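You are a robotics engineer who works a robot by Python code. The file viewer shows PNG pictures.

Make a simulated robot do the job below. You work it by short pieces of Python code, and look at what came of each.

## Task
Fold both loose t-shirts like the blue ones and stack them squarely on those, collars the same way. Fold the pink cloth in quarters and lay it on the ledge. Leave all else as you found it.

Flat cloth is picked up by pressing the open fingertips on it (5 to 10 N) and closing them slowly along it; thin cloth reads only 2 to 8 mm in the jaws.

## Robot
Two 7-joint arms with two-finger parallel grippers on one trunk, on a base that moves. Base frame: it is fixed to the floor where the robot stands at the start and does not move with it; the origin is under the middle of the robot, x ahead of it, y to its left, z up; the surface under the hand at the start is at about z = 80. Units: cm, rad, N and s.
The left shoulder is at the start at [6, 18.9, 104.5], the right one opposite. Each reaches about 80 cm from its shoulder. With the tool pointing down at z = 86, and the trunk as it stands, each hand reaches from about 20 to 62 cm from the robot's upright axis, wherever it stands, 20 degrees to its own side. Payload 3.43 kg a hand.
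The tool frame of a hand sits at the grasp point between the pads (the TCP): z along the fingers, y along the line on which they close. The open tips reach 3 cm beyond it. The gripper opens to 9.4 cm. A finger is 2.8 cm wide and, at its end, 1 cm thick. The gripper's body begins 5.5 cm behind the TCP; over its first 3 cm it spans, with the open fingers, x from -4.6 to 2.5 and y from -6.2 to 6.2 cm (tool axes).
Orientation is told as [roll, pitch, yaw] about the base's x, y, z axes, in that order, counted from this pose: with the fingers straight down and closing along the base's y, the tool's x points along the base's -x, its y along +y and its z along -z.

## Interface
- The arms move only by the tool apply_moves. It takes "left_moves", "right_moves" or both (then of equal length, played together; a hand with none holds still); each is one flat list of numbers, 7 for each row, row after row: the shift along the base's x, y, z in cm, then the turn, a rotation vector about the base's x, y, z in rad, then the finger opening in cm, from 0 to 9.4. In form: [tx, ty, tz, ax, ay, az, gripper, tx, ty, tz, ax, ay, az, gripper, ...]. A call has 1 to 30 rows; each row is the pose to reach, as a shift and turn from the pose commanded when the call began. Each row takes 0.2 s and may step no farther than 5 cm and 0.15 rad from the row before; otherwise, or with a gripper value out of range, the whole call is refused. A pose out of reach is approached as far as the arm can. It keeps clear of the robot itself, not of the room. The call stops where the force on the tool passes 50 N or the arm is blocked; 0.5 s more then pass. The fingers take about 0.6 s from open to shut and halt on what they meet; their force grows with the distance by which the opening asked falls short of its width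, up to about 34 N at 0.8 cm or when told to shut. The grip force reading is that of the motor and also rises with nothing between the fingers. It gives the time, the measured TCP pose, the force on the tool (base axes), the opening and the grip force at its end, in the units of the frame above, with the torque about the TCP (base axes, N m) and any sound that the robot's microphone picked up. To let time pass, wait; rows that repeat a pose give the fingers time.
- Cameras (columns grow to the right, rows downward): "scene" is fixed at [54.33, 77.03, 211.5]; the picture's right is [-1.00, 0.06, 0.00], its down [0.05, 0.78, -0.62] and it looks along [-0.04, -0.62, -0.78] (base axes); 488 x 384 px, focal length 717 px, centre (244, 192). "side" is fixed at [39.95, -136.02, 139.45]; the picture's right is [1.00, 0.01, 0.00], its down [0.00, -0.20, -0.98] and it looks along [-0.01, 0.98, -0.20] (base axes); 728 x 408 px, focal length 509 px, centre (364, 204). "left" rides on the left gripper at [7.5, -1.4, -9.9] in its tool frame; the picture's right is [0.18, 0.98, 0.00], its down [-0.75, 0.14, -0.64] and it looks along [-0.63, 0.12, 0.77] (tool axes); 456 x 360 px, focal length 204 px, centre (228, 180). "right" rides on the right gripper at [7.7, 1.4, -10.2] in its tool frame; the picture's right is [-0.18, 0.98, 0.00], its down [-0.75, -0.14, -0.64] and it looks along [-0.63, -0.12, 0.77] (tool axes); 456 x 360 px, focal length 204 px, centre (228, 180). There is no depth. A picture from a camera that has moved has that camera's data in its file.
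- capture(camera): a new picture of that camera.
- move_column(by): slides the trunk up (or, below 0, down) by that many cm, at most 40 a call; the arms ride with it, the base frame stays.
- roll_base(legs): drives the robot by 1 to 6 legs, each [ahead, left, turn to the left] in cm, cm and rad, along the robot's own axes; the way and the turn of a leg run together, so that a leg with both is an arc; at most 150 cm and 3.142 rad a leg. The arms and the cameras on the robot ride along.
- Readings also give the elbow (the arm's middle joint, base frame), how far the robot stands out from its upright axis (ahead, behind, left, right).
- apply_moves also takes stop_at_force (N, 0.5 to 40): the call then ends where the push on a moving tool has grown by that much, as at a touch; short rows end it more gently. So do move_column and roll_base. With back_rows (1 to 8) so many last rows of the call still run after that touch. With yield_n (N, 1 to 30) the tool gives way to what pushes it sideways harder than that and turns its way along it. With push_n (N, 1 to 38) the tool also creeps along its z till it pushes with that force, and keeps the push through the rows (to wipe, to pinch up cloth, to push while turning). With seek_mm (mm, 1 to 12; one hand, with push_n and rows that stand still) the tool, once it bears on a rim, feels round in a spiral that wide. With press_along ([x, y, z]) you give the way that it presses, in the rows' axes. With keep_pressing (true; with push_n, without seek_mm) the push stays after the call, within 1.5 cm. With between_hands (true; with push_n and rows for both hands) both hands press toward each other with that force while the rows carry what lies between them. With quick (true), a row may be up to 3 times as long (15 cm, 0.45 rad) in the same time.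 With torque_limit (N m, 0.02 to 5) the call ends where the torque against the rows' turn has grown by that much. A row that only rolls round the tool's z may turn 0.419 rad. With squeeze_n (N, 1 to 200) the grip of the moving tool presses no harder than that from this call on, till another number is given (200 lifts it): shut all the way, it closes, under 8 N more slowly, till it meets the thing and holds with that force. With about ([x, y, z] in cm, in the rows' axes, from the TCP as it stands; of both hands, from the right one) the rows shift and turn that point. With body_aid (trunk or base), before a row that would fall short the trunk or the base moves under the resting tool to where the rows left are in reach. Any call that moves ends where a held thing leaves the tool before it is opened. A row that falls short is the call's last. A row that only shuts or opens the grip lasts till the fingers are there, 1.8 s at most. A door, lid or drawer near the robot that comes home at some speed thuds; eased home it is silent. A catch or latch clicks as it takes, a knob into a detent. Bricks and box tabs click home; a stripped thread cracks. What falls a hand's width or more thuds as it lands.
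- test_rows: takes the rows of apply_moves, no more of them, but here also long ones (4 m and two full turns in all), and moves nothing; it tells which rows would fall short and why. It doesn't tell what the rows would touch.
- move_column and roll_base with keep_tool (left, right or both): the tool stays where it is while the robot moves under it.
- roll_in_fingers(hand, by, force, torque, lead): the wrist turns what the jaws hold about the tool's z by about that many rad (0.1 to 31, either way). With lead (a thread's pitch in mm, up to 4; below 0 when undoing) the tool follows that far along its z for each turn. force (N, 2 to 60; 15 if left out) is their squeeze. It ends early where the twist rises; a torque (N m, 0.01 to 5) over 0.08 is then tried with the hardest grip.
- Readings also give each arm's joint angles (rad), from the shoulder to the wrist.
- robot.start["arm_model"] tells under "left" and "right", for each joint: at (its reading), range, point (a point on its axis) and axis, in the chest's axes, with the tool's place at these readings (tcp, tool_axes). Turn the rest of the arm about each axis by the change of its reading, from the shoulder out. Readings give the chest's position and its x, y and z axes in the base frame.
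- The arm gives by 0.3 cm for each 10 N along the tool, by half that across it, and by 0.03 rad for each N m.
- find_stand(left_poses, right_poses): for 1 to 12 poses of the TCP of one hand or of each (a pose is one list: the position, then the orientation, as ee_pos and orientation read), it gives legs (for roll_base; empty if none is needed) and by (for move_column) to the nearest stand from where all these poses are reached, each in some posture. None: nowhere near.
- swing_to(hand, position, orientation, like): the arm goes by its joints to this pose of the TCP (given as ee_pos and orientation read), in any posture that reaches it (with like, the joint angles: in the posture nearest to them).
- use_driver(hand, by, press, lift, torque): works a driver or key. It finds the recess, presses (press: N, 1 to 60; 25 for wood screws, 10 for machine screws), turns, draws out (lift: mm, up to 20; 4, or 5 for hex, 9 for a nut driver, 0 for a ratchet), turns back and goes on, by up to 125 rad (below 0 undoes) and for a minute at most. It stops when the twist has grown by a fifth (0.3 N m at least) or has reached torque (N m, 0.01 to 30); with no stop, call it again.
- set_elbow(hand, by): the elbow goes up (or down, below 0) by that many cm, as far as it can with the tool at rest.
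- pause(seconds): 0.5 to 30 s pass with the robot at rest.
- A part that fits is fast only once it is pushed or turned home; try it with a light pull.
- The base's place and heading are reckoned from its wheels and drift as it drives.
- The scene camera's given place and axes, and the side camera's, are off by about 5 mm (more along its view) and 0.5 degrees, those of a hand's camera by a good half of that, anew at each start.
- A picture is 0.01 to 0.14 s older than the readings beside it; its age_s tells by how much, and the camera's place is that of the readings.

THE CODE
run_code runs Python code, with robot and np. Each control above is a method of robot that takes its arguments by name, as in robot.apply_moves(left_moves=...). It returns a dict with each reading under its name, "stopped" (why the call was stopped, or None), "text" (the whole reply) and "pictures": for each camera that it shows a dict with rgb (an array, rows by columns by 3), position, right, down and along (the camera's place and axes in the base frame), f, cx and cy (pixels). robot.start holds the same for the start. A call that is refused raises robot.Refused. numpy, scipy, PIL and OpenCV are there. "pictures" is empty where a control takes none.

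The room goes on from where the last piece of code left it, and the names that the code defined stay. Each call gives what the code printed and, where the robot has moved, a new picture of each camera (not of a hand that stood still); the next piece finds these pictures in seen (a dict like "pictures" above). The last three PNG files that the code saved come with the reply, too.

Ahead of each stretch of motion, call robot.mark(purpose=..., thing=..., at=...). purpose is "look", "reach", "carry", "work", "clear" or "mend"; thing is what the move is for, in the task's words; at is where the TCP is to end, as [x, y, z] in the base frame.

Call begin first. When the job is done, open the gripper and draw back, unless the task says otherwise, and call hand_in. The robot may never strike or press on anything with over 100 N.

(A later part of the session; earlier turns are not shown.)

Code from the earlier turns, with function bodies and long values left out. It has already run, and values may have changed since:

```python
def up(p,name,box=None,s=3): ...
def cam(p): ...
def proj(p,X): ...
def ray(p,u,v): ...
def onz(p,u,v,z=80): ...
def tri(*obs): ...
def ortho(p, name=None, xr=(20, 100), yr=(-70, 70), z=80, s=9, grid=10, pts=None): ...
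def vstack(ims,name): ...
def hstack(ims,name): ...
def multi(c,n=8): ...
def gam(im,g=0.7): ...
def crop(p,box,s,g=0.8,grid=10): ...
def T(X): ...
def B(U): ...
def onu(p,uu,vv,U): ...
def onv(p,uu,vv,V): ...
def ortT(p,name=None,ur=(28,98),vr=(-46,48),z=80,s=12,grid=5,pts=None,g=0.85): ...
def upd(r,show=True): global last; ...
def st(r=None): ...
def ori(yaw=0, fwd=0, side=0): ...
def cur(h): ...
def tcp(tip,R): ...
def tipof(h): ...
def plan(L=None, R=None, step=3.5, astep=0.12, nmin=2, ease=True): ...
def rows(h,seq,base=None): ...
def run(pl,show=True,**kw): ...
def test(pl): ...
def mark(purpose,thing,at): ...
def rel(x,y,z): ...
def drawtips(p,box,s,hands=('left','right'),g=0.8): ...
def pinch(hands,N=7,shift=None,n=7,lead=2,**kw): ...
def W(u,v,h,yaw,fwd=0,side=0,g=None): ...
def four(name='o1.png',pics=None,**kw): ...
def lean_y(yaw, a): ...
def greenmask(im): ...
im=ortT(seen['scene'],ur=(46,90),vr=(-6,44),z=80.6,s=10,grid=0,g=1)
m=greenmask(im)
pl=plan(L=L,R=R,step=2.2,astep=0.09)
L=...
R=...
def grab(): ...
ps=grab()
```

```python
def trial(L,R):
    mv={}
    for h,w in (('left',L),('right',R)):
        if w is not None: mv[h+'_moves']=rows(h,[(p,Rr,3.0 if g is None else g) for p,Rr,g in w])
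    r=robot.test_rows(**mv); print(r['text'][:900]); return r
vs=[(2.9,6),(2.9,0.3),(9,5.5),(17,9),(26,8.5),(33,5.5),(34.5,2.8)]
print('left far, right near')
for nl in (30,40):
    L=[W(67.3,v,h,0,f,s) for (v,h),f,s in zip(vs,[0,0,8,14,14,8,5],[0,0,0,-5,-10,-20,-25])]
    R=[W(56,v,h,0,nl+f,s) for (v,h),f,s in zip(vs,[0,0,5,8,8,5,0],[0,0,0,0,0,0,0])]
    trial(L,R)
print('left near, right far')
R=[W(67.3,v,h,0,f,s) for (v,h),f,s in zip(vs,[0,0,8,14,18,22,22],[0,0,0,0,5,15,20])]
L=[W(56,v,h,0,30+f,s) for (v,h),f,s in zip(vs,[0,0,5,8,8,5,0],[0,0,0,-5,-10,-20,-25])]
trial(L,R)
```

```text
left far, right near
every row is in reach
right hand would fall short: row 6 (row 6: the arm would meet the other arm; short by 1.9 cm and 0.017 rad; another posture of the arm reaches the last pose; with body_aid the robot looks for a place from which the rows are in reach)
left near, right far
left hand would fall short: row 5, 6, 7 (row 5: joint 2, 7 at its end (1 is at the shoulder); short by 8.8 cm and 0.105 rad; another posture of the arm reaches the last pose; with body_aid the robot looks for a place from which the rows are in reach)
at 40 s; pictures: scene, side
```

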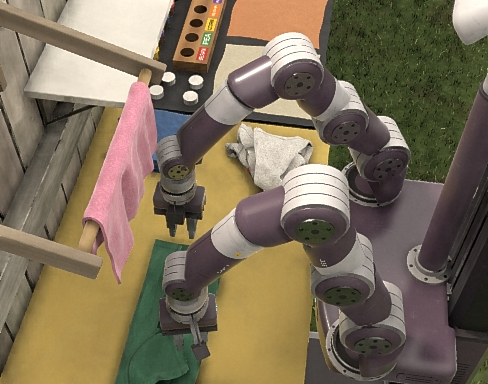

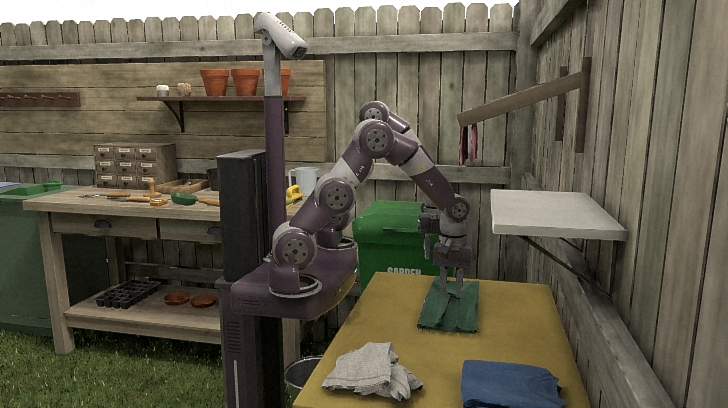

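```python
vs=[(2.9,6),(2.9,0.3),(9,5.5),(17,9),(26,8.5),(33,5.5),(34.5,2.8)]
L=[W(67.4,v,h,0,f,s) for (v,h),f,s in zip(vs,[0,0,8,14,14,8,5],[0,0,-6,-14,-24,-34,-38])]
R=[W(56.8,v,h,0,25+f,s) for (v,h),f,s in zip(vs,[0,0,5,8,8,5,3],[0,0,0,-3,-6,-10,-12])]
trial(L,R)
L=[W(60,22,7,-45,3,0),W(66,10,4.8,-12,2,0),W(67.4,2.9,3,0,0,0,g=3.2)]
R=[W(58,2.5,7,45,14,0),W(56.8,2.7,4.8,10,23,0),W(56.8,2.9,3,0,25,0,g=3.2)]
pl=plan(L=L,R=R); t=test(pl)
if 'every row is in reach' in t['text']:
    mark('reach','green t-shirt, hem corners',L[-1][0]); r=run(pl)
    ps=grab(); four(pics=ps,ur=(46,76),vr=(-12,22),z=80.5,s=18,g=0.65,pts=[tipof('left'),tipof('right')])
```

```text
left hand would fall short: row 6, 7 (row 6: the arm would meet the other arm; short by 1.1 cm and 0.035 rad; another posture of the arm reaches the last pose; with body_aid the robot looks for a place from which the rows are in reach)
right hand would fall short: row 6, 7 (row 6: joint 6 at its end (1 is at the shoulder); short by 1.5 cm and 0.017 rad; another posture of the arm reaches the last pose; with body_aid the robot looks for a place from which the rows are in reach)
16 rows: every row is in reach
t 43.3 stopped: None
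  l T [67.45  2.76 86.08] dir [-0. -0. -1.] y [-0.  1. -0.] F [-0.49 -0.1  -0.2 ] gap 3.0 0.2 elb [ 47.66  13.44 122.39]
  r T [55.53  2.79 85.8 ] dir [ 0.42 -0.   -0.91] y [0. 1. 0.] F [0.1  0.02 0.3 ] gap 3.2 0.0 elb [ 34.81  -5.06 127.69]
at 43 s; pictures: scene, right, left, side, o1.png
```

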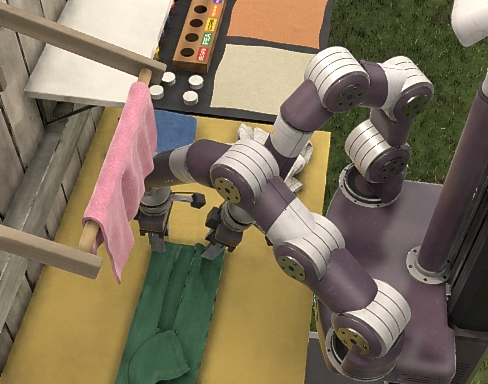

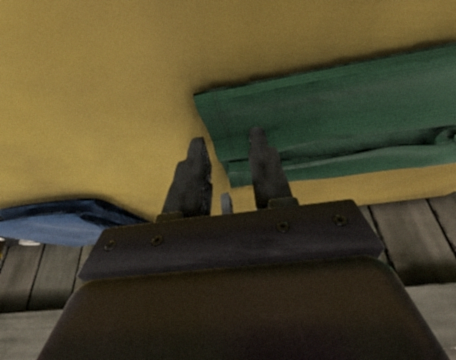

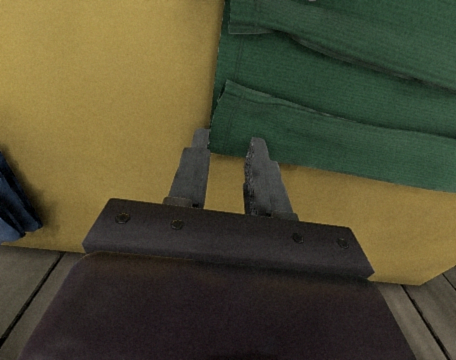

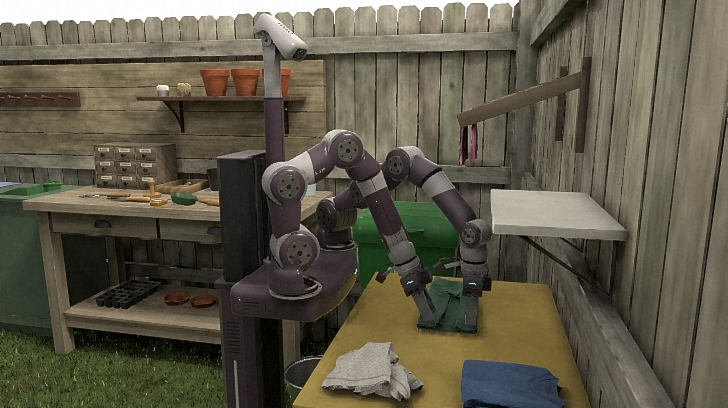

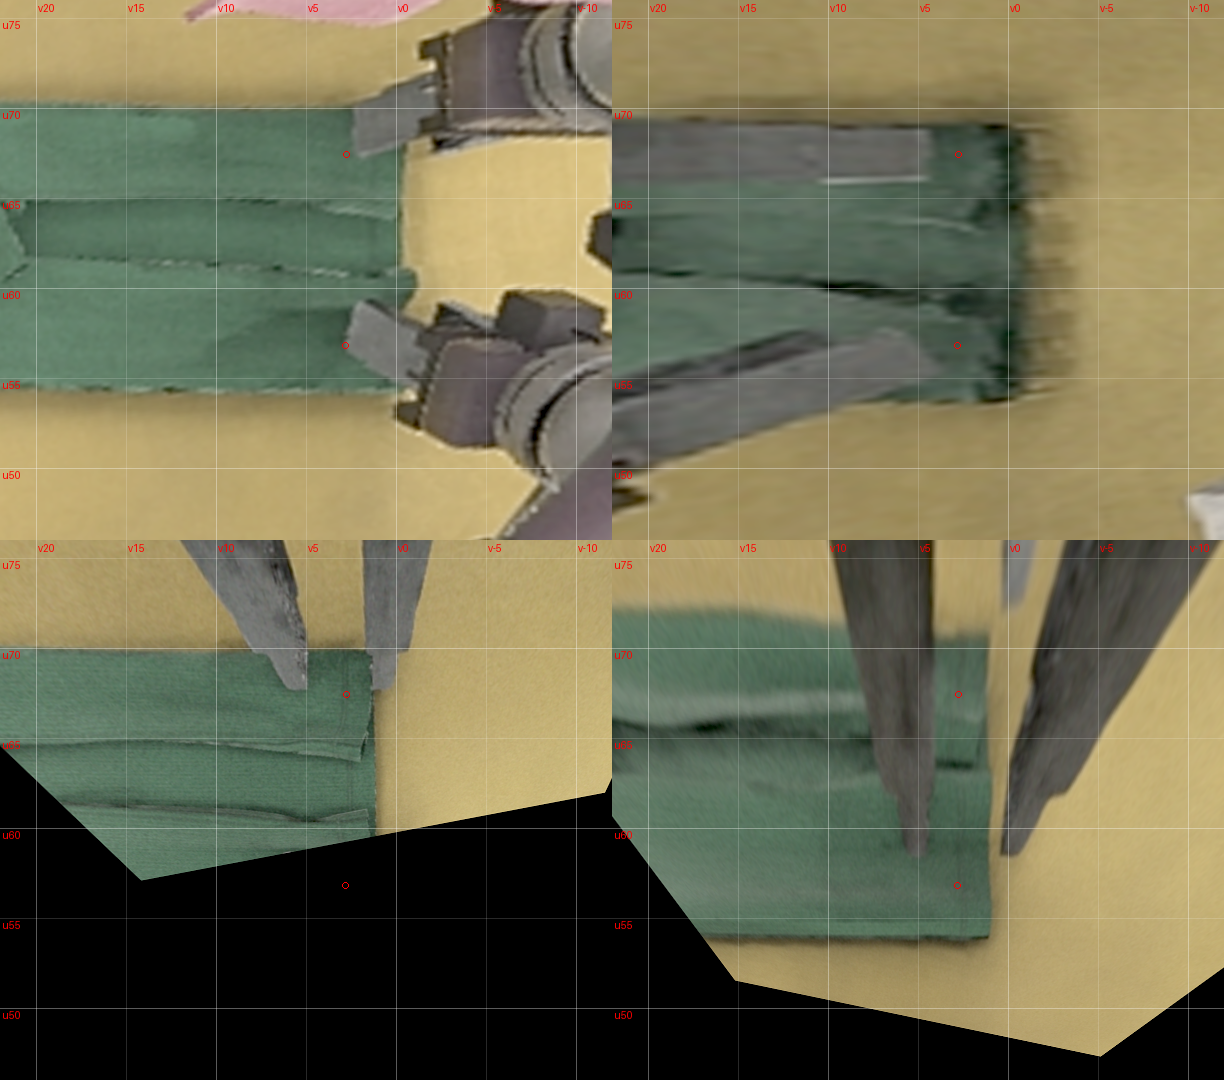

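```python
mark('reach','green t-shirt, hem corners',[67.5,3.1,83.5])
run(plan(L=[W(67.6,3.15,0.8,0)],R=[W(56.9,3.05,1.3,0,25)],step=1.5),show=False)
mark('work','green t-shirt, pinch the hem',[67.5,4.2,83.4])
r=pinch(('left','right'),shift={'left':[0,1.15,0],'right':[0,1.2,0]},n=6,N=8,press_along=[0,0,-1])
print(tipof('left'),tipof('right'))
vs=[(5.8,2.6),(9.5,6),(17,9),(26,8.5),(33,5.6),(34.6,3)]
for sl,sr,fl in ((-25,0,5),(-30,-4,2),(-32,0,0)):
    L=[W(67.6,v,h,0,f,s*sl) for (v,h),f,s in zip(vs,[2,8,14,14,8,fl],[0,.15,.35,.6,.9,1])]
    R=[W(56.9,v,h+.4,0,25+f,s*sr) for (v,h),f,s in zip(vs,[1,4,7,6,3,1],[0,0,.3,.6,.9,1])]
    test(plan(L=L,R=R,step=2.4,astep=0.09))
```

```text
t 47.0 stopped: None
  l T [67.6   4.13 83.54] dir [-0. -0. -1.] y [ 0.  1. -0.] F [-0.4  -2.44  8.5 ] gap 0.66 5.5 elb [ 48.7   13.75 121.29]
  r T [55.68  4.24 83.64] dir [ 0.42 -0.   -0.91] y [-0.  1. -0.] F [ 0.77 -2.19  7.6 ] gap 0.23 33.7 elb [ 35.67  -3.75 125.71]
[67.6   4.13 80.54] [56.95  4.23 80.92]
17 rows: every row is in reach
17 rows: left hand would fall short: row 16, 17 (row 16: the arm would meet the other arm; short by 0.8 cm and 0.035 rad; another posture of the arm reaches the last pose; with body_aid the robot looks for a place from which the rows are in reach)
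17 rows: left hand would fall short: row 16, 17 (row 16: the arm would meet the other arm; short by 1.7 cm and 0.07 rad; another posture of the arm reaches the last pose; with body_aid the robot looks for a place from which the rows are in reach)
at 47 s; pictures: scene, right, left, side
```

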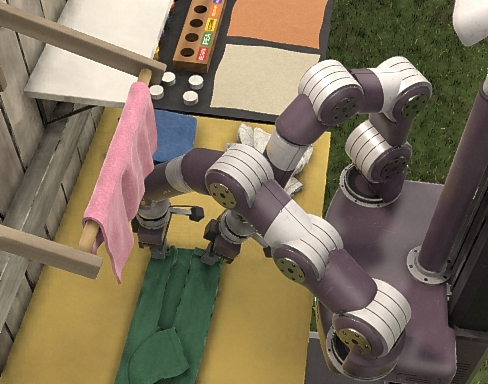

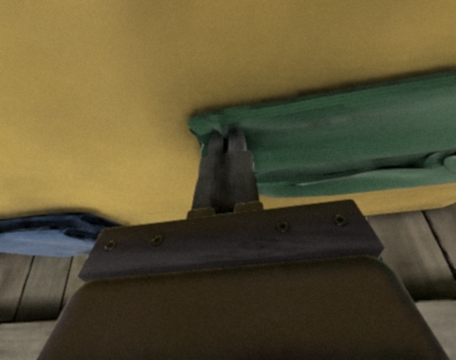

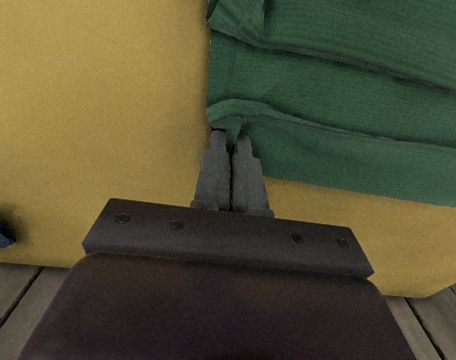

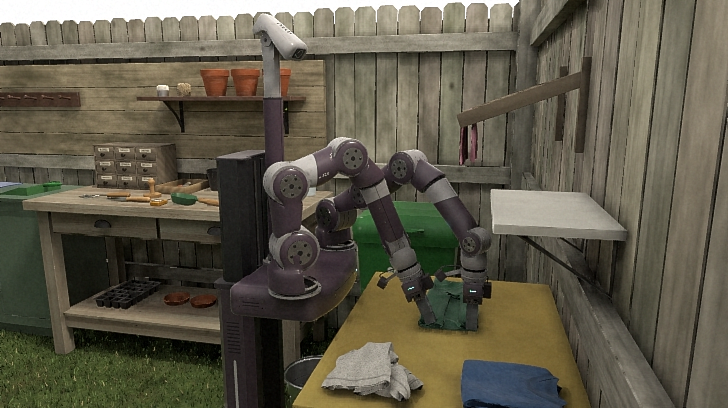

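```python
pr=multi('right',5);pL=multi('left',5);psd=multi('side',5)
hstack([crop(pL,(185,70,285,170),7,g=0.55,grid=0),crop(pr,(170,85,270,185),7,g=0.5,grid=0)],'z1.png')
crop(psd,(405,295,490,345),14,g=0.55,grid=0).save('z2.png')
r=robot.capture(camera='scene'); print({k:r.get(k) for k in ('left_finger_gap','right_finger_gap','left_grip_force','right_grip_force')})
```

```text
{'left_finger_gap': None, 'right_finger_gap': None, 'left_grip_force': None, 'right_grip_force': None}
at 47 s; pictures: z1.png, z2.png
```

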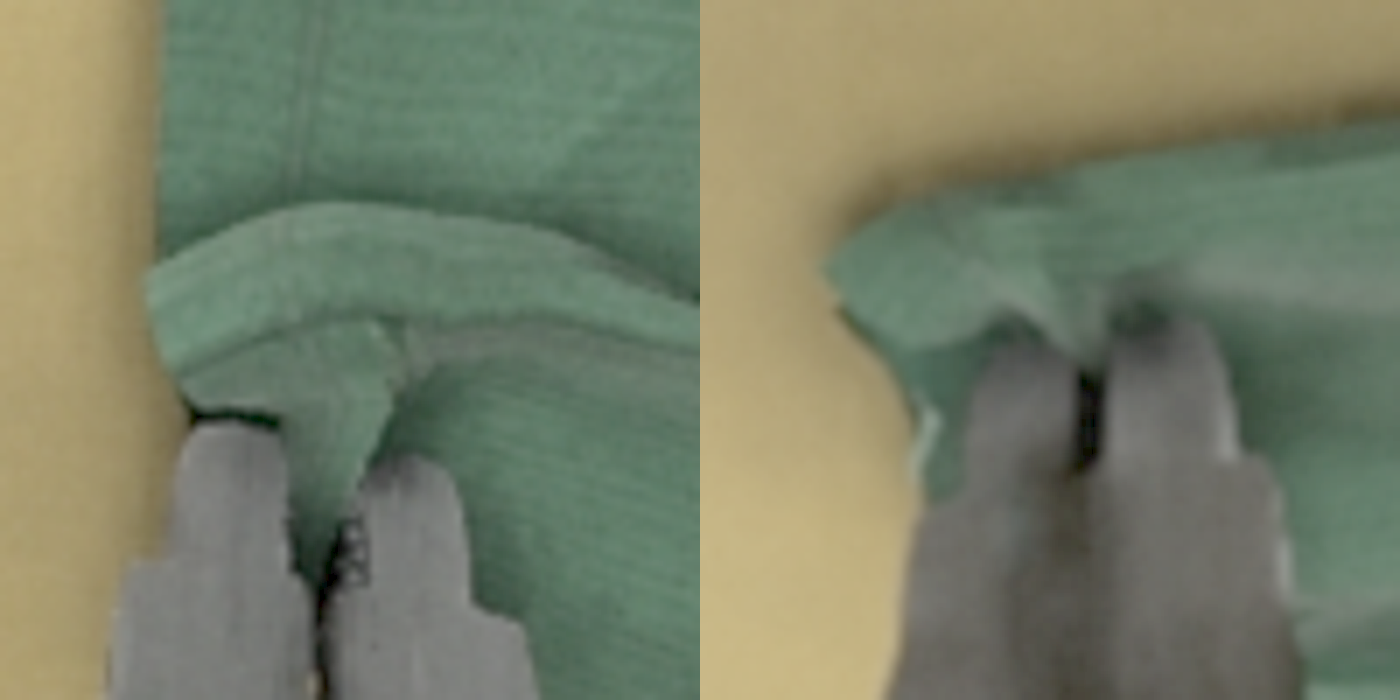

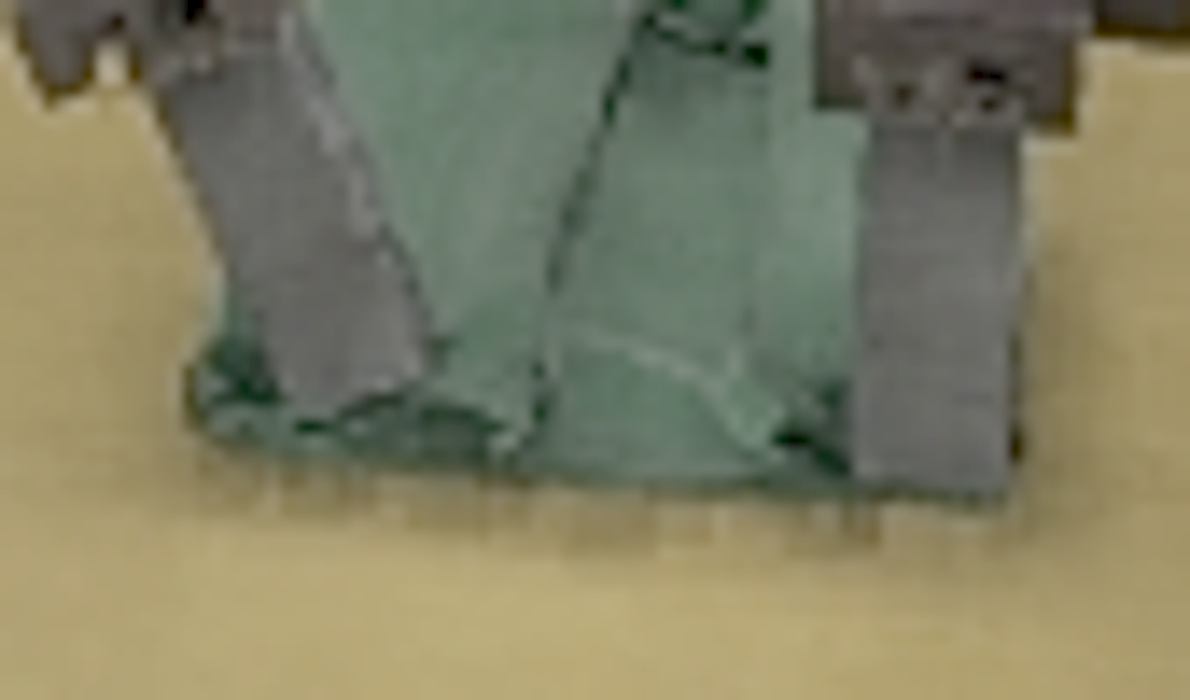

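```python
vs=[(5.8,2.6),(9.5,6),(17,9),(26,8.5),(33,5.6),(34.6,3)]
LF=[W(67.6+d,v,h,0,f,s*-25) for (v,h),f,s,d in zip(vs,[2,8,14,14,8,5],[0,.15,.35,.6,.9,1],[.1,.3,.3,.3,.3,.2])]
RF=[W(56.9-d,v,h+.4,0,25+f,0) for (v,h),f,d in zip(vs,[1,4,7,6,3,1],[.1,.3,.3,.3,.3,.2])]
mark('work','green t-shirt, fold the hem up to the collar',LF[-1][0])
r=run(plan(L=LF[:2],R=RF[:2],step=2.2,astep=0.09))
ps=grab(); hstack([crop(ps['side'],(395,265,495,345),8,g=0.55,grid=0),crop(ps['scene'],(120,210,240,330),5.3,g=0.55,grid=0)],'z2.png')
```

```text
t 48.7 stopped: None
  l T [67.44  9.99 88.73] dir [ 0.14 -0.06 -0.99] y [ 0.    1.   -0.06] F [-0.53  0.09 -0.5 ] gap 0.62 3.9 elb [ 45.4   18.28 127.3 ]
  r T [55.13  9.62 88.88] dir [ 0.49  0.01 -0.87] y [0.   1.   0.01] F [0.49 0.1  0.4 ] gap 0.23 34.0 elb [ 33.53  -2.34 128.5 ]
at 49 s; pictures: scene, right, left, side, z2.png
```

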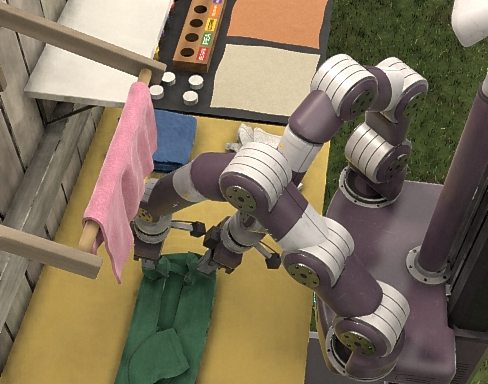

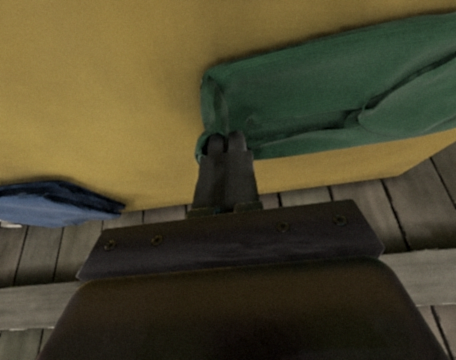

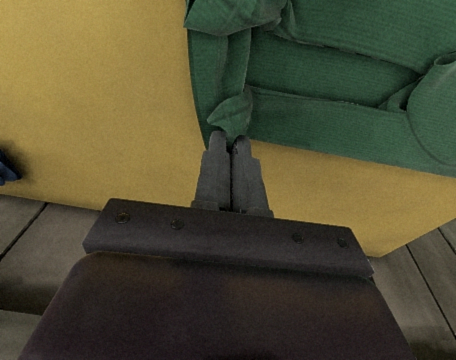

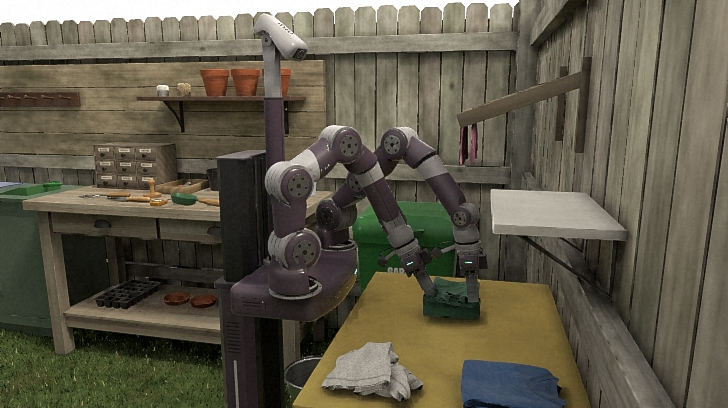

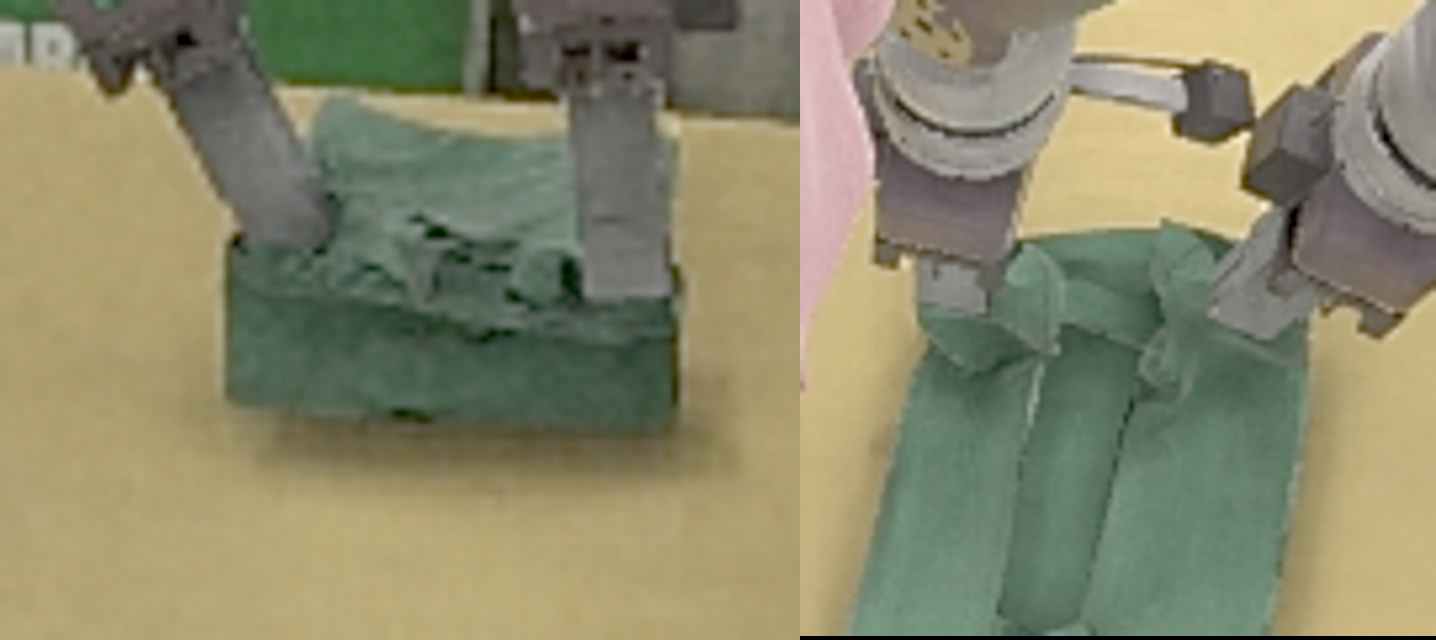

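```python
vs=[(16,10),(25.5,9.5),(32.5,6.2),(34.6,3.2)]
LF=[W(67.6+d,v,h,0,f,s*-25) for (v,h),f,s,d in zip(vs,[15,16,9,5],[.35,.6,.9,1],[.3,.3,.3,.2])]
RF=[W(56.9-d,v,h+.4,0,25+f,0) for (v,h),f,d in zip(vs,[7,7,3,1],[.3,.3,.3,.2])]
pl=plan(L=LF,R=RF,step=2.4,astep=0.09); t=test(pl)
if 'every row is in reach' in t['text']:
    r=run(pl)
    ps=grab(); four(pics=ps,ur=(46,78),vr=(8,46),z=81,s=17,g=0.65,pts=[tipof('left'),tipof('right')])
    crop(ps['side'],(395,250,495,330),10,g=0.55,grid=0).save('z2.png')
```

```text
14 rows: every row is in reach
t 51.7 stopped: stopped in row 11 (left hand): the arm was blocked (hand on the other arm); the commanded pose is now the measured one
  l T [67.01 27.38 92.33] dir [ 0.22 -0.26 -0.94] y [ 0.01  0.96 -0.26] F [-0.28  0.35 -0.6 ] gap 0.43 34.0 elb [ 42.84  29.25 130.29]
  r T [54.79 26.53 92.26] dir [ 0.53 -0.01 -0.85] y [-0.    1.   -0.01] F [-0.18  0.37  0.6 ] gap 0.23 34.2 elb [ 33.89   6.91 125.6 ]
  OFF left [-0.53 -8.48  6.32] 0.216
  OFF right [-0.59 -8.07  5.86] 0.111
at 52 s; pictures: scene, right, left, side, o1.png, z2.png
```

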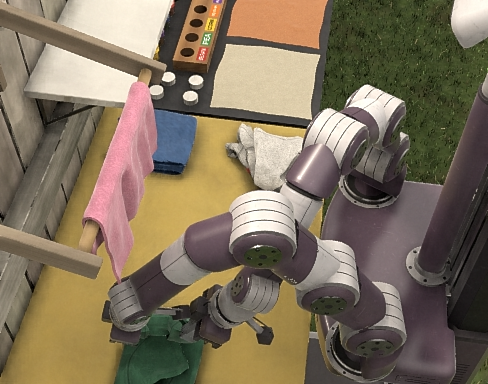

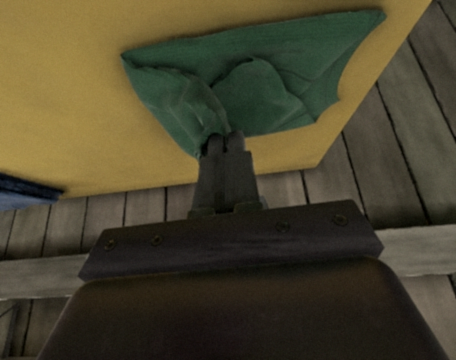

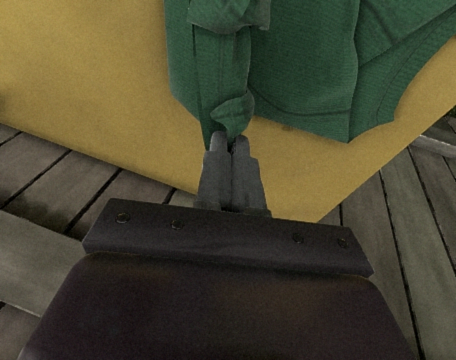

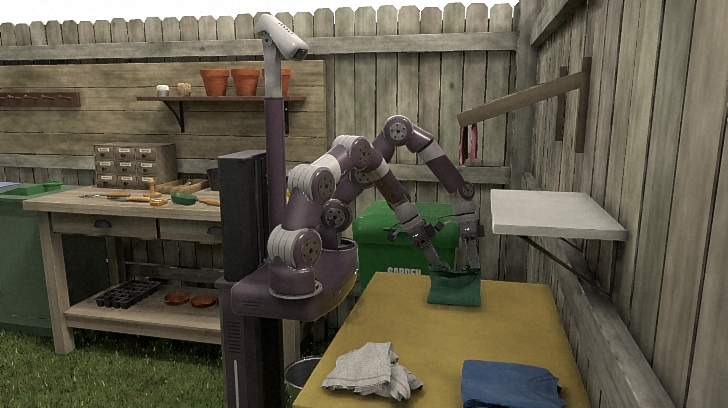

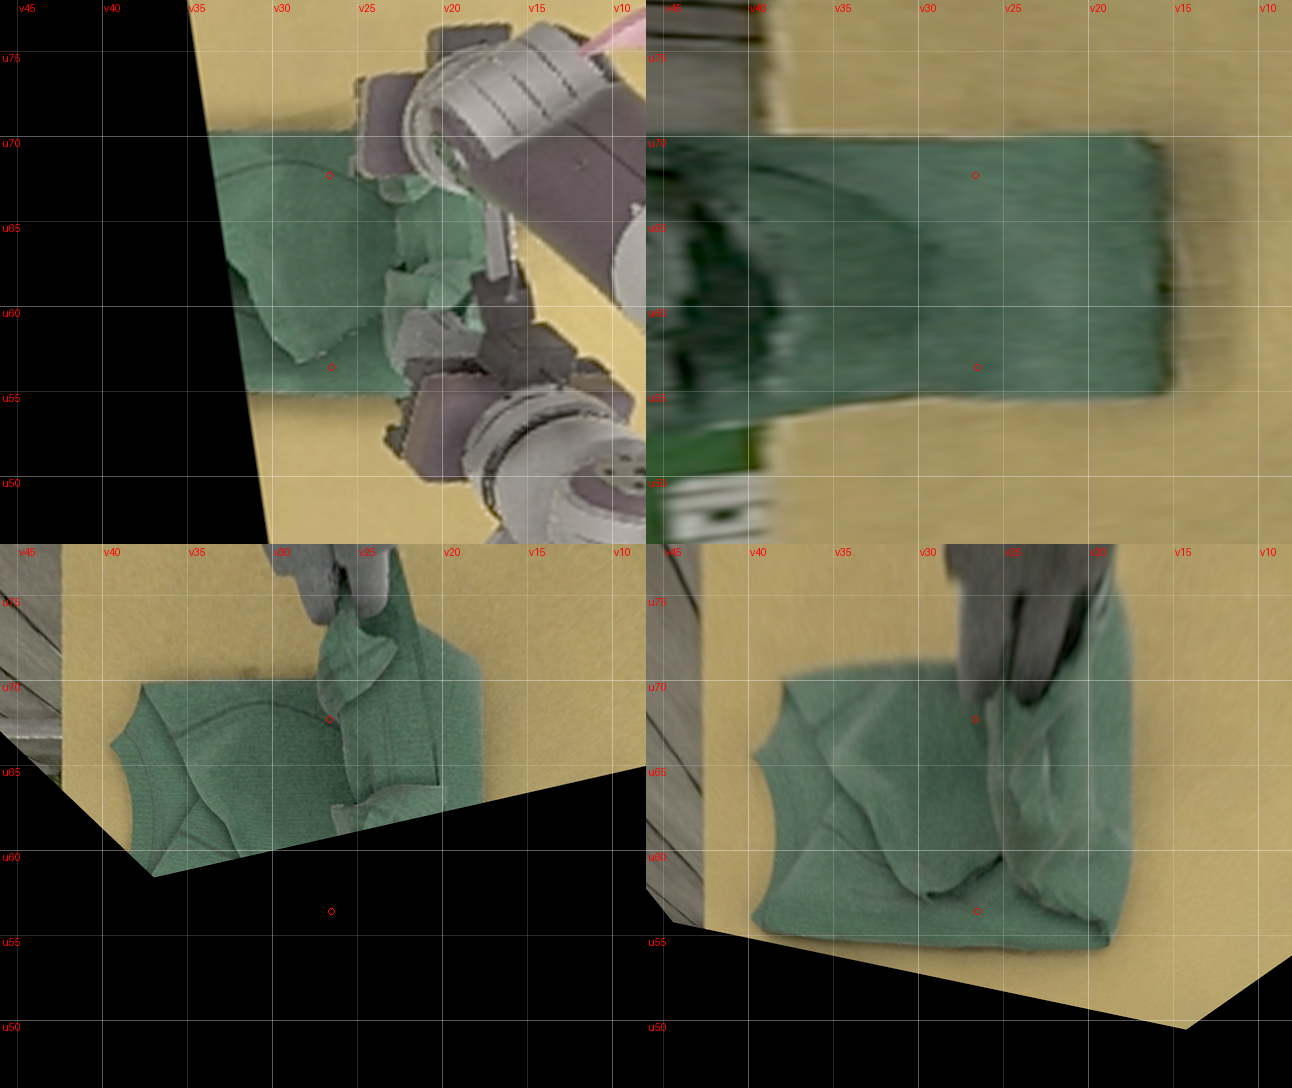

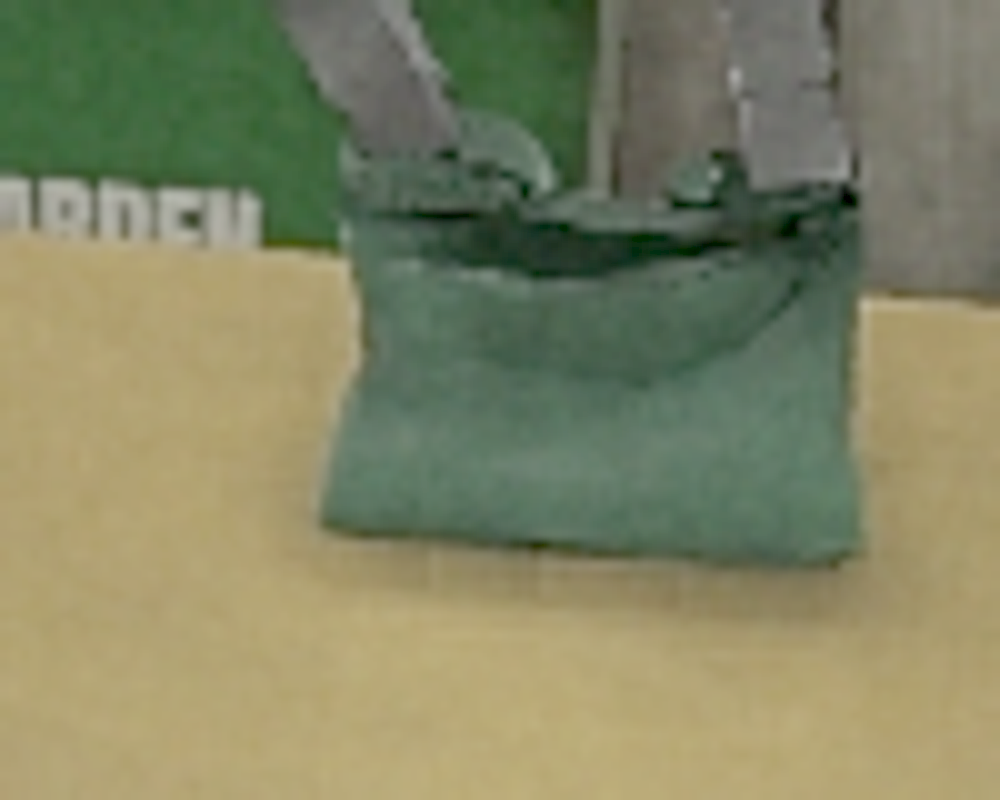

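```python
R0m=np.diag([-1.,1.,-1.])
def boxpts(x,y,z,d=1.0):
    g=np.meshgrid(*[np.linspace(a,b,max(2,int((b-a)/d)+1)) for a,b in (x,y,z)]); return np.stack([k.ravel() for k in g],1)
def sph(c,r,n=80):
    i=np.arange(n)+.5; ph=np.arccos(1-2*i/n); th=np.pi*(1+5**.5)*i
    return np.array(c)+r*np.stack([np.cos(th)*np.sin(ph),np.sin(th)*np.sin(ph),np.cos(ph)],1)
def cyl(r,z0,z1): return np.array([[r*np.cos(a),r*np.sin(a),z] for a in np.linspace(0,6.28,22) for z in np.arange(z0,z1+.1,1)])
def handpts(h,g=1):
    s=-1 if h=='left' else 1; w=max(5,g/2+1.5)
    return np.vstack([boxpts((-2.5,2.5),(-w,w),(-11,-5.5)),boxpts((-4.8,-2.5),(-2,2),(-10.5,-6)),cyl(3.8,-18,-11),sph((0,0,-20.5),4.6,150),
        sph((8.4,1.55*s,-11),2.1),boxpts((3,8),(min(0,1.6*s),max(0,1.6*s)),(-13,-12)),boxpts((-1.4,1.4),(g/2,g/2+1),(-5.5,3)),boxpts((-1.4,1.4),(-g/2-1,-g/2),(-5.5,3))])
from scipy.spatial import cKDTree
def world(h,p,R,g=1): return p+R.apply(handpts(h,g)@R0m)
def clear2(l,r): return float(cKDTree(world('left',l[0],l[1],l[2] or 1)).query(world('right',r[0],r[1],r[2] or 1))[0].min())
def clr(pl): print('hand-hand',np.array([clear2(a,b) for a,b in zip(pl['left'],pl['right'])]).round(1))
print('now',clear2((*cur('left'),1),(*cur('right'),1)))
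print('at pinch',clear2(W(67.6,4.1,.4,0),W(56.9,4.2,.8,0,25)))
print(tipof('left'),tipof('right'))
LF=[W(67.9,29.5,8,-4,3,-17),W(67.9,32.7,6,-6,1,-20),W(67.8,34.6,3.2,-6,0,-22)]
RF=[W(56.5,29.4,8.3,0,32,1),W(56.6,32.7,6.4,0,31,1),W(56.7,34.6,3.6,0,30,1)]
pl=plan(L=LF,R=RF,step=2.0,astep=0.07); clr(pl); t=test(pl)
```

```text
now 0.14135538449650686
at pinch 1.0260194881021503
[67.67 26.61 89.51] [56.4  26.51 89.72]
hand-hand [0.4 0.9 1.8 2.2 2.4 2.6 2.7 2.7]
8 rows: left hand would fall short: row 7, 8 (row 7: the arm would meet the other arm; short by 1.7 cm and 0.017 rad; another posture of the arm reaches the last pose; with body_aid the robot looks for a place from which the rows are in reach)
right hand would fall short: row 7 (row 7: the arm would meet the other arm; short by 1.0 cm and 0.0 rad; the last pose is in reach with the trunk moved by 5.0 cm; with body_aid the robot looks for a place from which the rows are in reach)
at 52 s; pictures: scene, side
```

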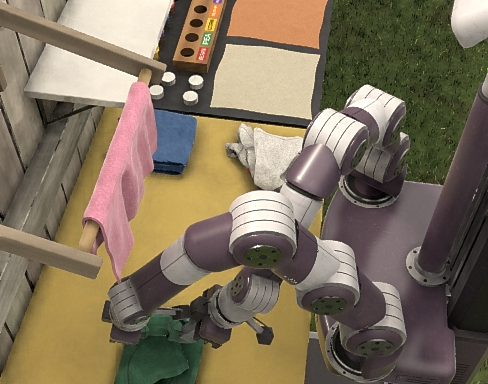

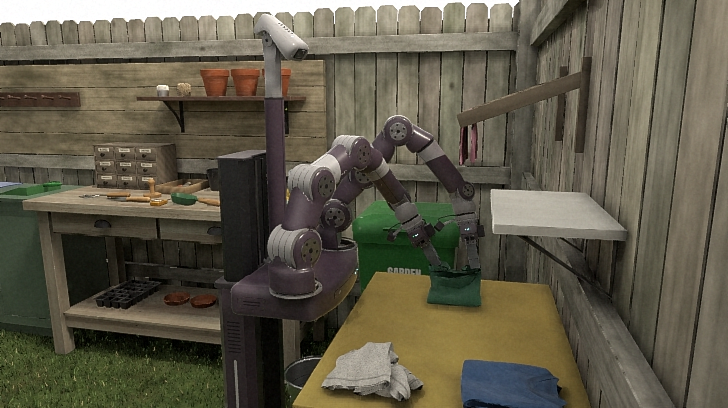

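```python
for rs,rf,ls,lf in ((10,28,-22,3),(15,25,-22,3),(12,26,-28,5),(18,22,-28,3)):
    LF=[W(67.9,29.5,8,-4,lf+3,-18),W(67.9,32.7,6,-6,lf+1,ls+2),W(67.8,34.6,3.2,-6,lf,ls),W(67.8,39.5,2.5,-6,lf,ls+8,g=2.5)]
    RF=[W(56.5,29.4,8.3,0,31,rs*.4),W(56.6,32.7,6.4,0,rf+1,rs*.8),W(56.7,34.6,3.6,0,rf,rs),W(56.7,39.5,2.9,0,rf,rs+5,g=2.5)]
    pl=plan(L=LF,R=RF,step=2.0,astep=0.07); print(rs,rf,ls,lf); clr(pl); t=test(pl)
```

```text
10 28 -22 3
hand-hand [0.3 0.8 1.6 2.  2.4 2.7 3.  2.8 2.6 2.5]
10 rows: every row is in reach
15 25 -22 3
hand-hand [0.3 0.9 1.8 2.2 2.6 2.6 2.7 2.7 2.6 2.6]
10 rows: every row is in reach
12 26 -28 5
hand-hand [0.3 0.7 1.5 2.2 2.2 2.3 2.5 2.4 2.3 2.3]
10 rows: every row is in reach
18 22 -28 3
hand-hand [0.2 1.1 2.1 2.5 2.5 2.8 3.1 3.1 3.  2.9]
10 rows: every row is in reach
at 52 s; pictures: scene, side
```

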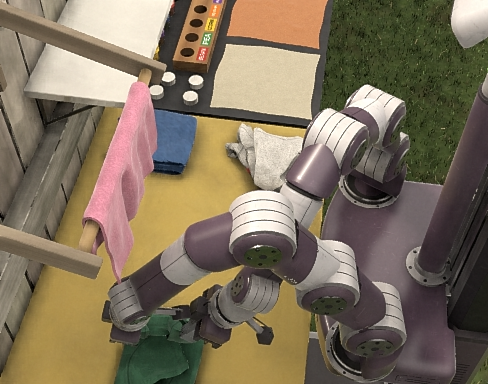

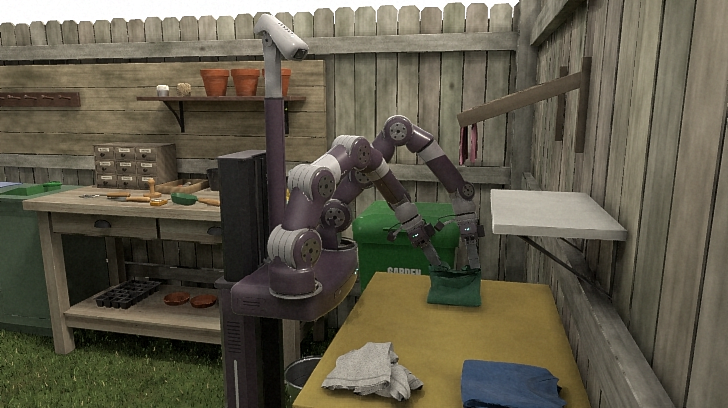

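```python
rs,rf,ls,lf=12,27,-24,3
LF=[W(67.9,27.4,9.1,-3,7,-17),W(68,29.8,8,-5,5,-20),W(68.1,32.7,6,-6,lf+1,ls+1),W(68.1,34.5,3.0,-6,lf,ls)]
RF=[W(56.4,27.3,9.3,0,32,2),W(56.6,29.7,8.3,0,31,rs*.5),W(56.8,32.7,6.3,0,rf+1,rs*.85),W(56.9,34.5,3.3,0,rf,rs)]
pl=plan(L=LF,R=RF,step=2.0,astep=0.07); clr(pl); t=test(pl)
if 'every row is in reach' in t['text']:
    mark('work','green t-shirt, fold the hem up to the collar',LF[-1][0]); r=run(pl)
    ps=grab(); four(pics=ps,ur=(46,78),vr=(8,46),z=81,s=17,g=0.65,pts=[tipof('left'),tipof('right')])
    crop(ps['side'],(405,255,495,320),11,g=0.55,grid=0).save('z2.png')
```

```text
hand-hand [0.4 1.  1.8 2.3 2.8 2.9 3.  3. ]
8 rows: every row is in reach
t 52.6 stopped: stopped in row 1 (left hand): the arm was blocked (hand on the other arm); the commanded pose is now the measured one
  l T [67.1  27.52 92.27] dir [ 0.22 -0.26 -0.94] y [ 0.01  0.96 -0.26] F [ 0.22 -0.06  0.1 ] gap 0.43 34.2 elb [ 42.84  29.25 130.29]
  r T [54.87 26.67 92.14] dir [ 0.53 -0.01 -0.85] y [-0.    1.   -0.01] F [-0.57 -0.22 -0.5 ] gap 0.23 34.3 elb [ 33.87   7.02 125.5 ]
  OFF left [-0.85 -8.2   6.43] 0.24
  OFF right [-0.68 -7.23  6.13] 0.238
at 53 s; pictures: scene, side, o1.png, z2.png
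```

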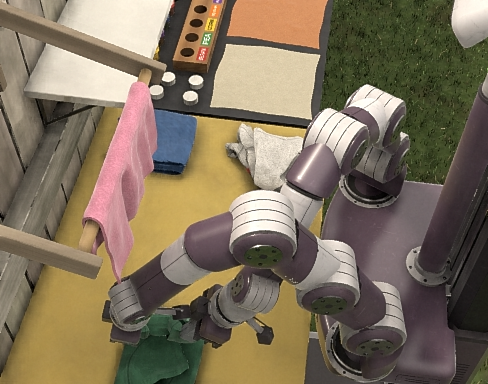

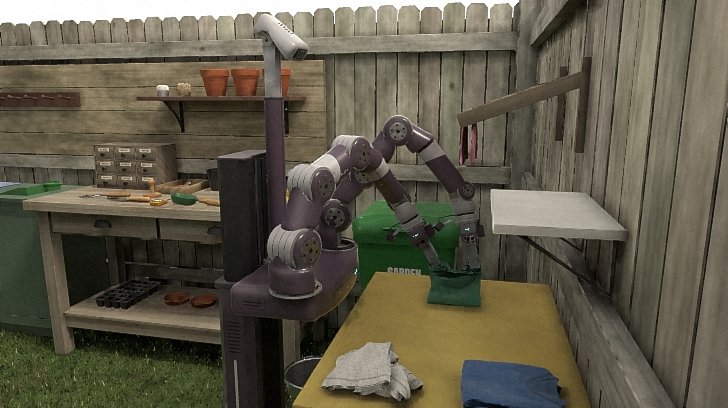

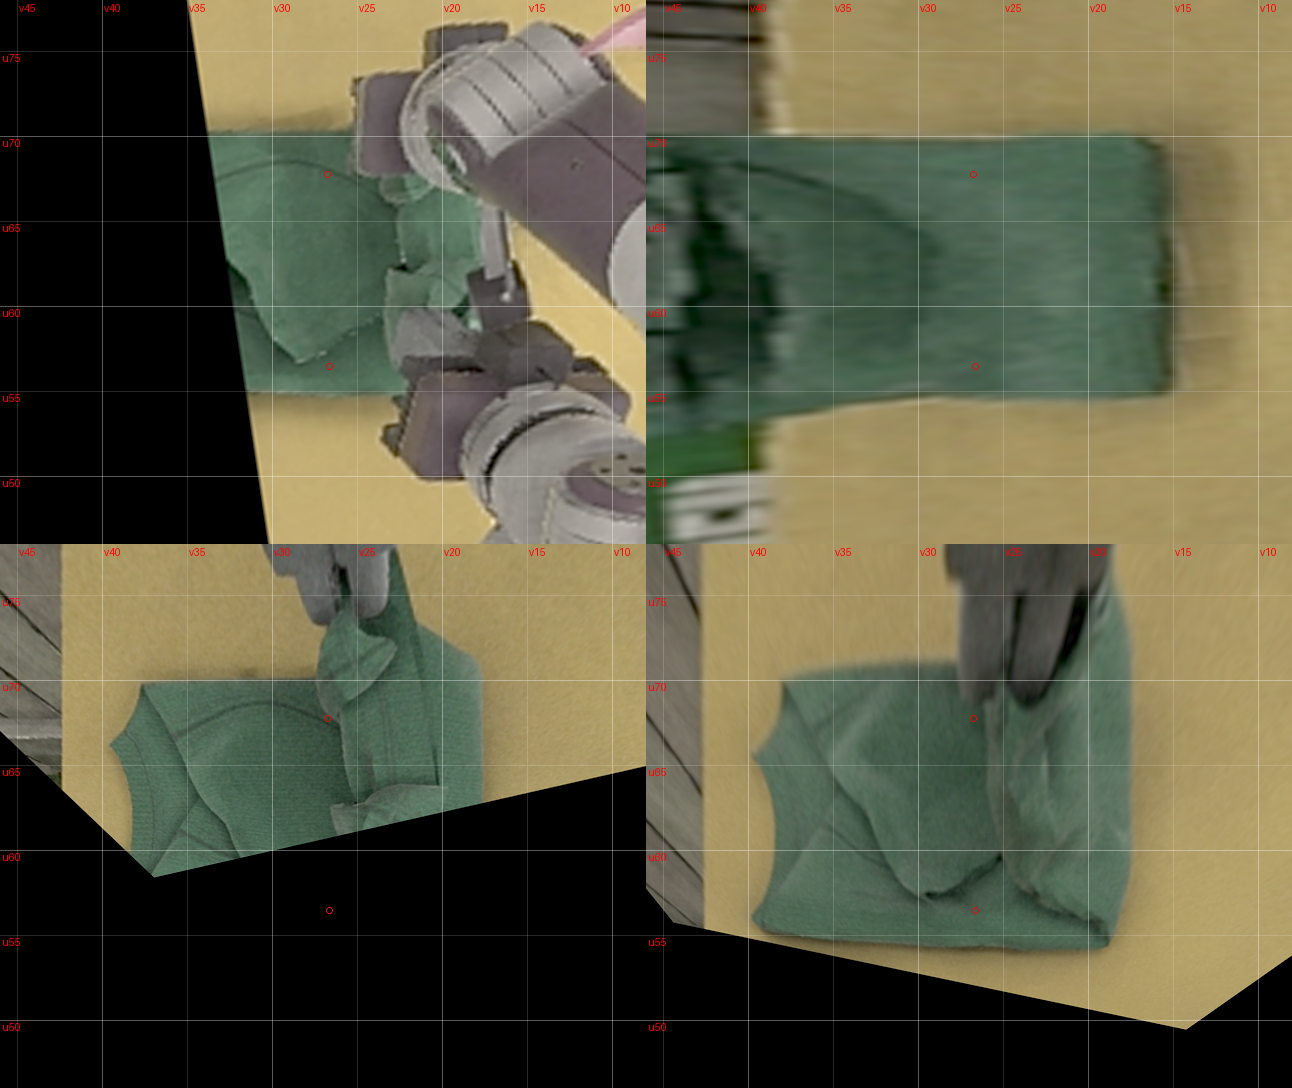

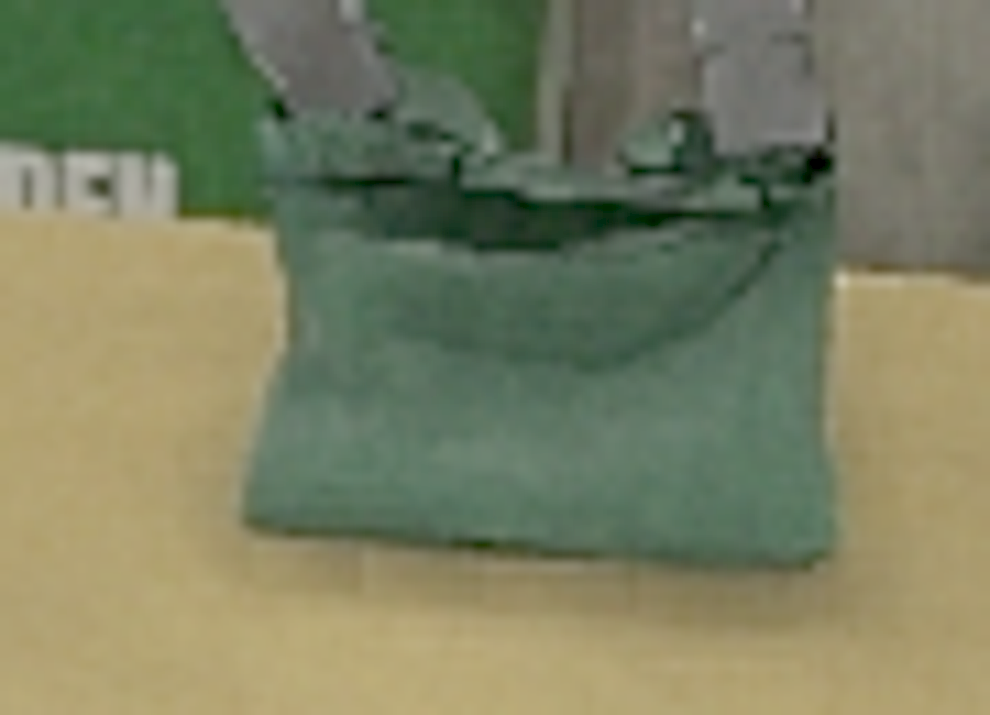

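```python
mark('mend','left hand clear of the right hand',[68.2,27.6,92.4])
w=W(68.2,26.8,9.5,-1,5,-16)
print(clear2(w,(*cur('right'),1)))
r=run({'left':[(w[0],w[1],0.0)]}); print(r['text'][:300])
```

```text
1.9408559231749312
t 53.5 stopped: stopped in row 1 (left hand): the arm was blocked (hand on the other arm); the commanded pose is now the measured one
  l T [67.1  27.52 92.27] dir [ 0.22 -0.26 -0.94] y [ 0.01  0.96 -0.26] F [ 0.43 -0.11  0.1 ] gap 0.43 34.4 elb [ 42.84  29.25 130.29]
  r T [54.87 26.67 92.14] dir [ 0.53 -0.01 -0.85] y [-0.    1.   -0.01] F [-0.43 -0.4  -0.4 ] gap 0.23 33.8 elb [ 33.87   7.02 125.5 ]
  OFF left [-0.85 -0.1  -0.2 ] 0.136
clock: 53.5
left_ee_pos: [71.36, 12.93, 92.27]
left_orientation: [-0.274, -0.215, -0.161]
left_force: [0.4, -0.2, 0.1]
left_torque: [0.09, 0.09, -0.01]
left_finger_gap: 0.43
left_grip_force: 34.4
left_joint angles: [0.169, 0.588, -0.136, 1.998, 0.559, 0.585, -0.609]
left_elbow: [48.0, 19.68, 130.29]
at 54 s; pictures: scene, side
```

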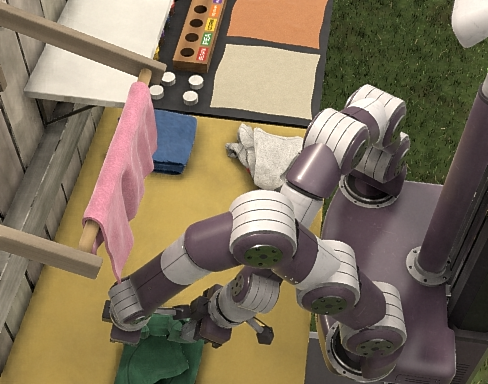

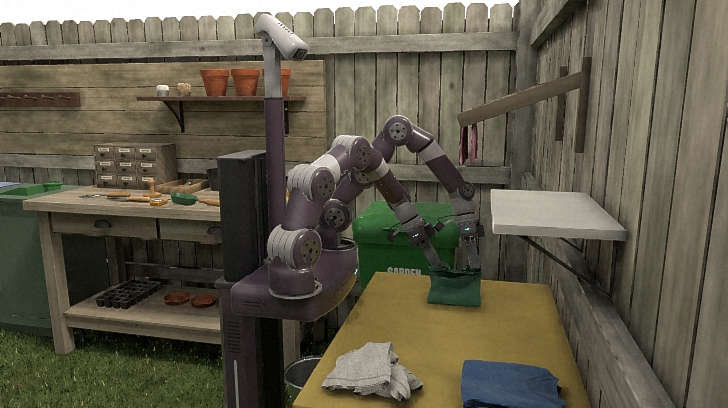

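```python
sc2=multi('scene',5); sd2=multi('side',5)
crop(sc2,(95,240,295,370),7,g=0.6,grid=0).save('z1.png')
crop(sd2,(370,170,500,290),9,g=0.6,grid=0).save('z2.png')
print(r['text'])
```

```text
clock: 53.5
left_ee_pos: [71.36, 12.93, 92.27]
left_orientation: [-0.274, -0.215, -0.161]
left_force: [0.4, -0.2, 0.1]
left_torque: [0.09, 0.09, -0.01]
left_finger_gap: 0.43
left_grip_force: 34.4
left_joint angles: [0.169, 0.588, -0.136, 1.998, 0.559, 0.585, -0.609]
left_elbow: [48.0, 19.68, 130.29]
right_ee_pos: [59.22, 14.65, 92.14]
right_orientation: [-0.016, -0.563, -0.201]
right_force: [-0.5, -0.3, -0.4]
right_torque: [0.02, -0.05, 0.03]
right_finger_gap: 0.23
right_grip_force: 33.8
right_joint angles: [-1.103, 0.398, 0.541, 1.384, -0.812, 0.73, 1.702]
right_elbow: [34.59, -0.2, 125.5]
left joints allow a turn about the tool's z of: [2.269, -0.873]
trunk travel left (down, up): [-61.5, 37.5]
robot x, y, heading: [19.14, 2.61, -0.205]
stands out: [52.0, 26.0, 31.0, 28.0]
chest position: [19.61, 3.17, 104.27]
chest axes: [[0.979, -0.2036, -0.0013], [0.2036, 0.979, -0.0012], [0.0015, 0.0009, 1.0]]
stops so far: 3
stopped in row 1 (left hand): the arm was blocked (hand on the other arm); the commanded pose is now the measured one
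at 54 s; pictures: z1.png, z2.png
```

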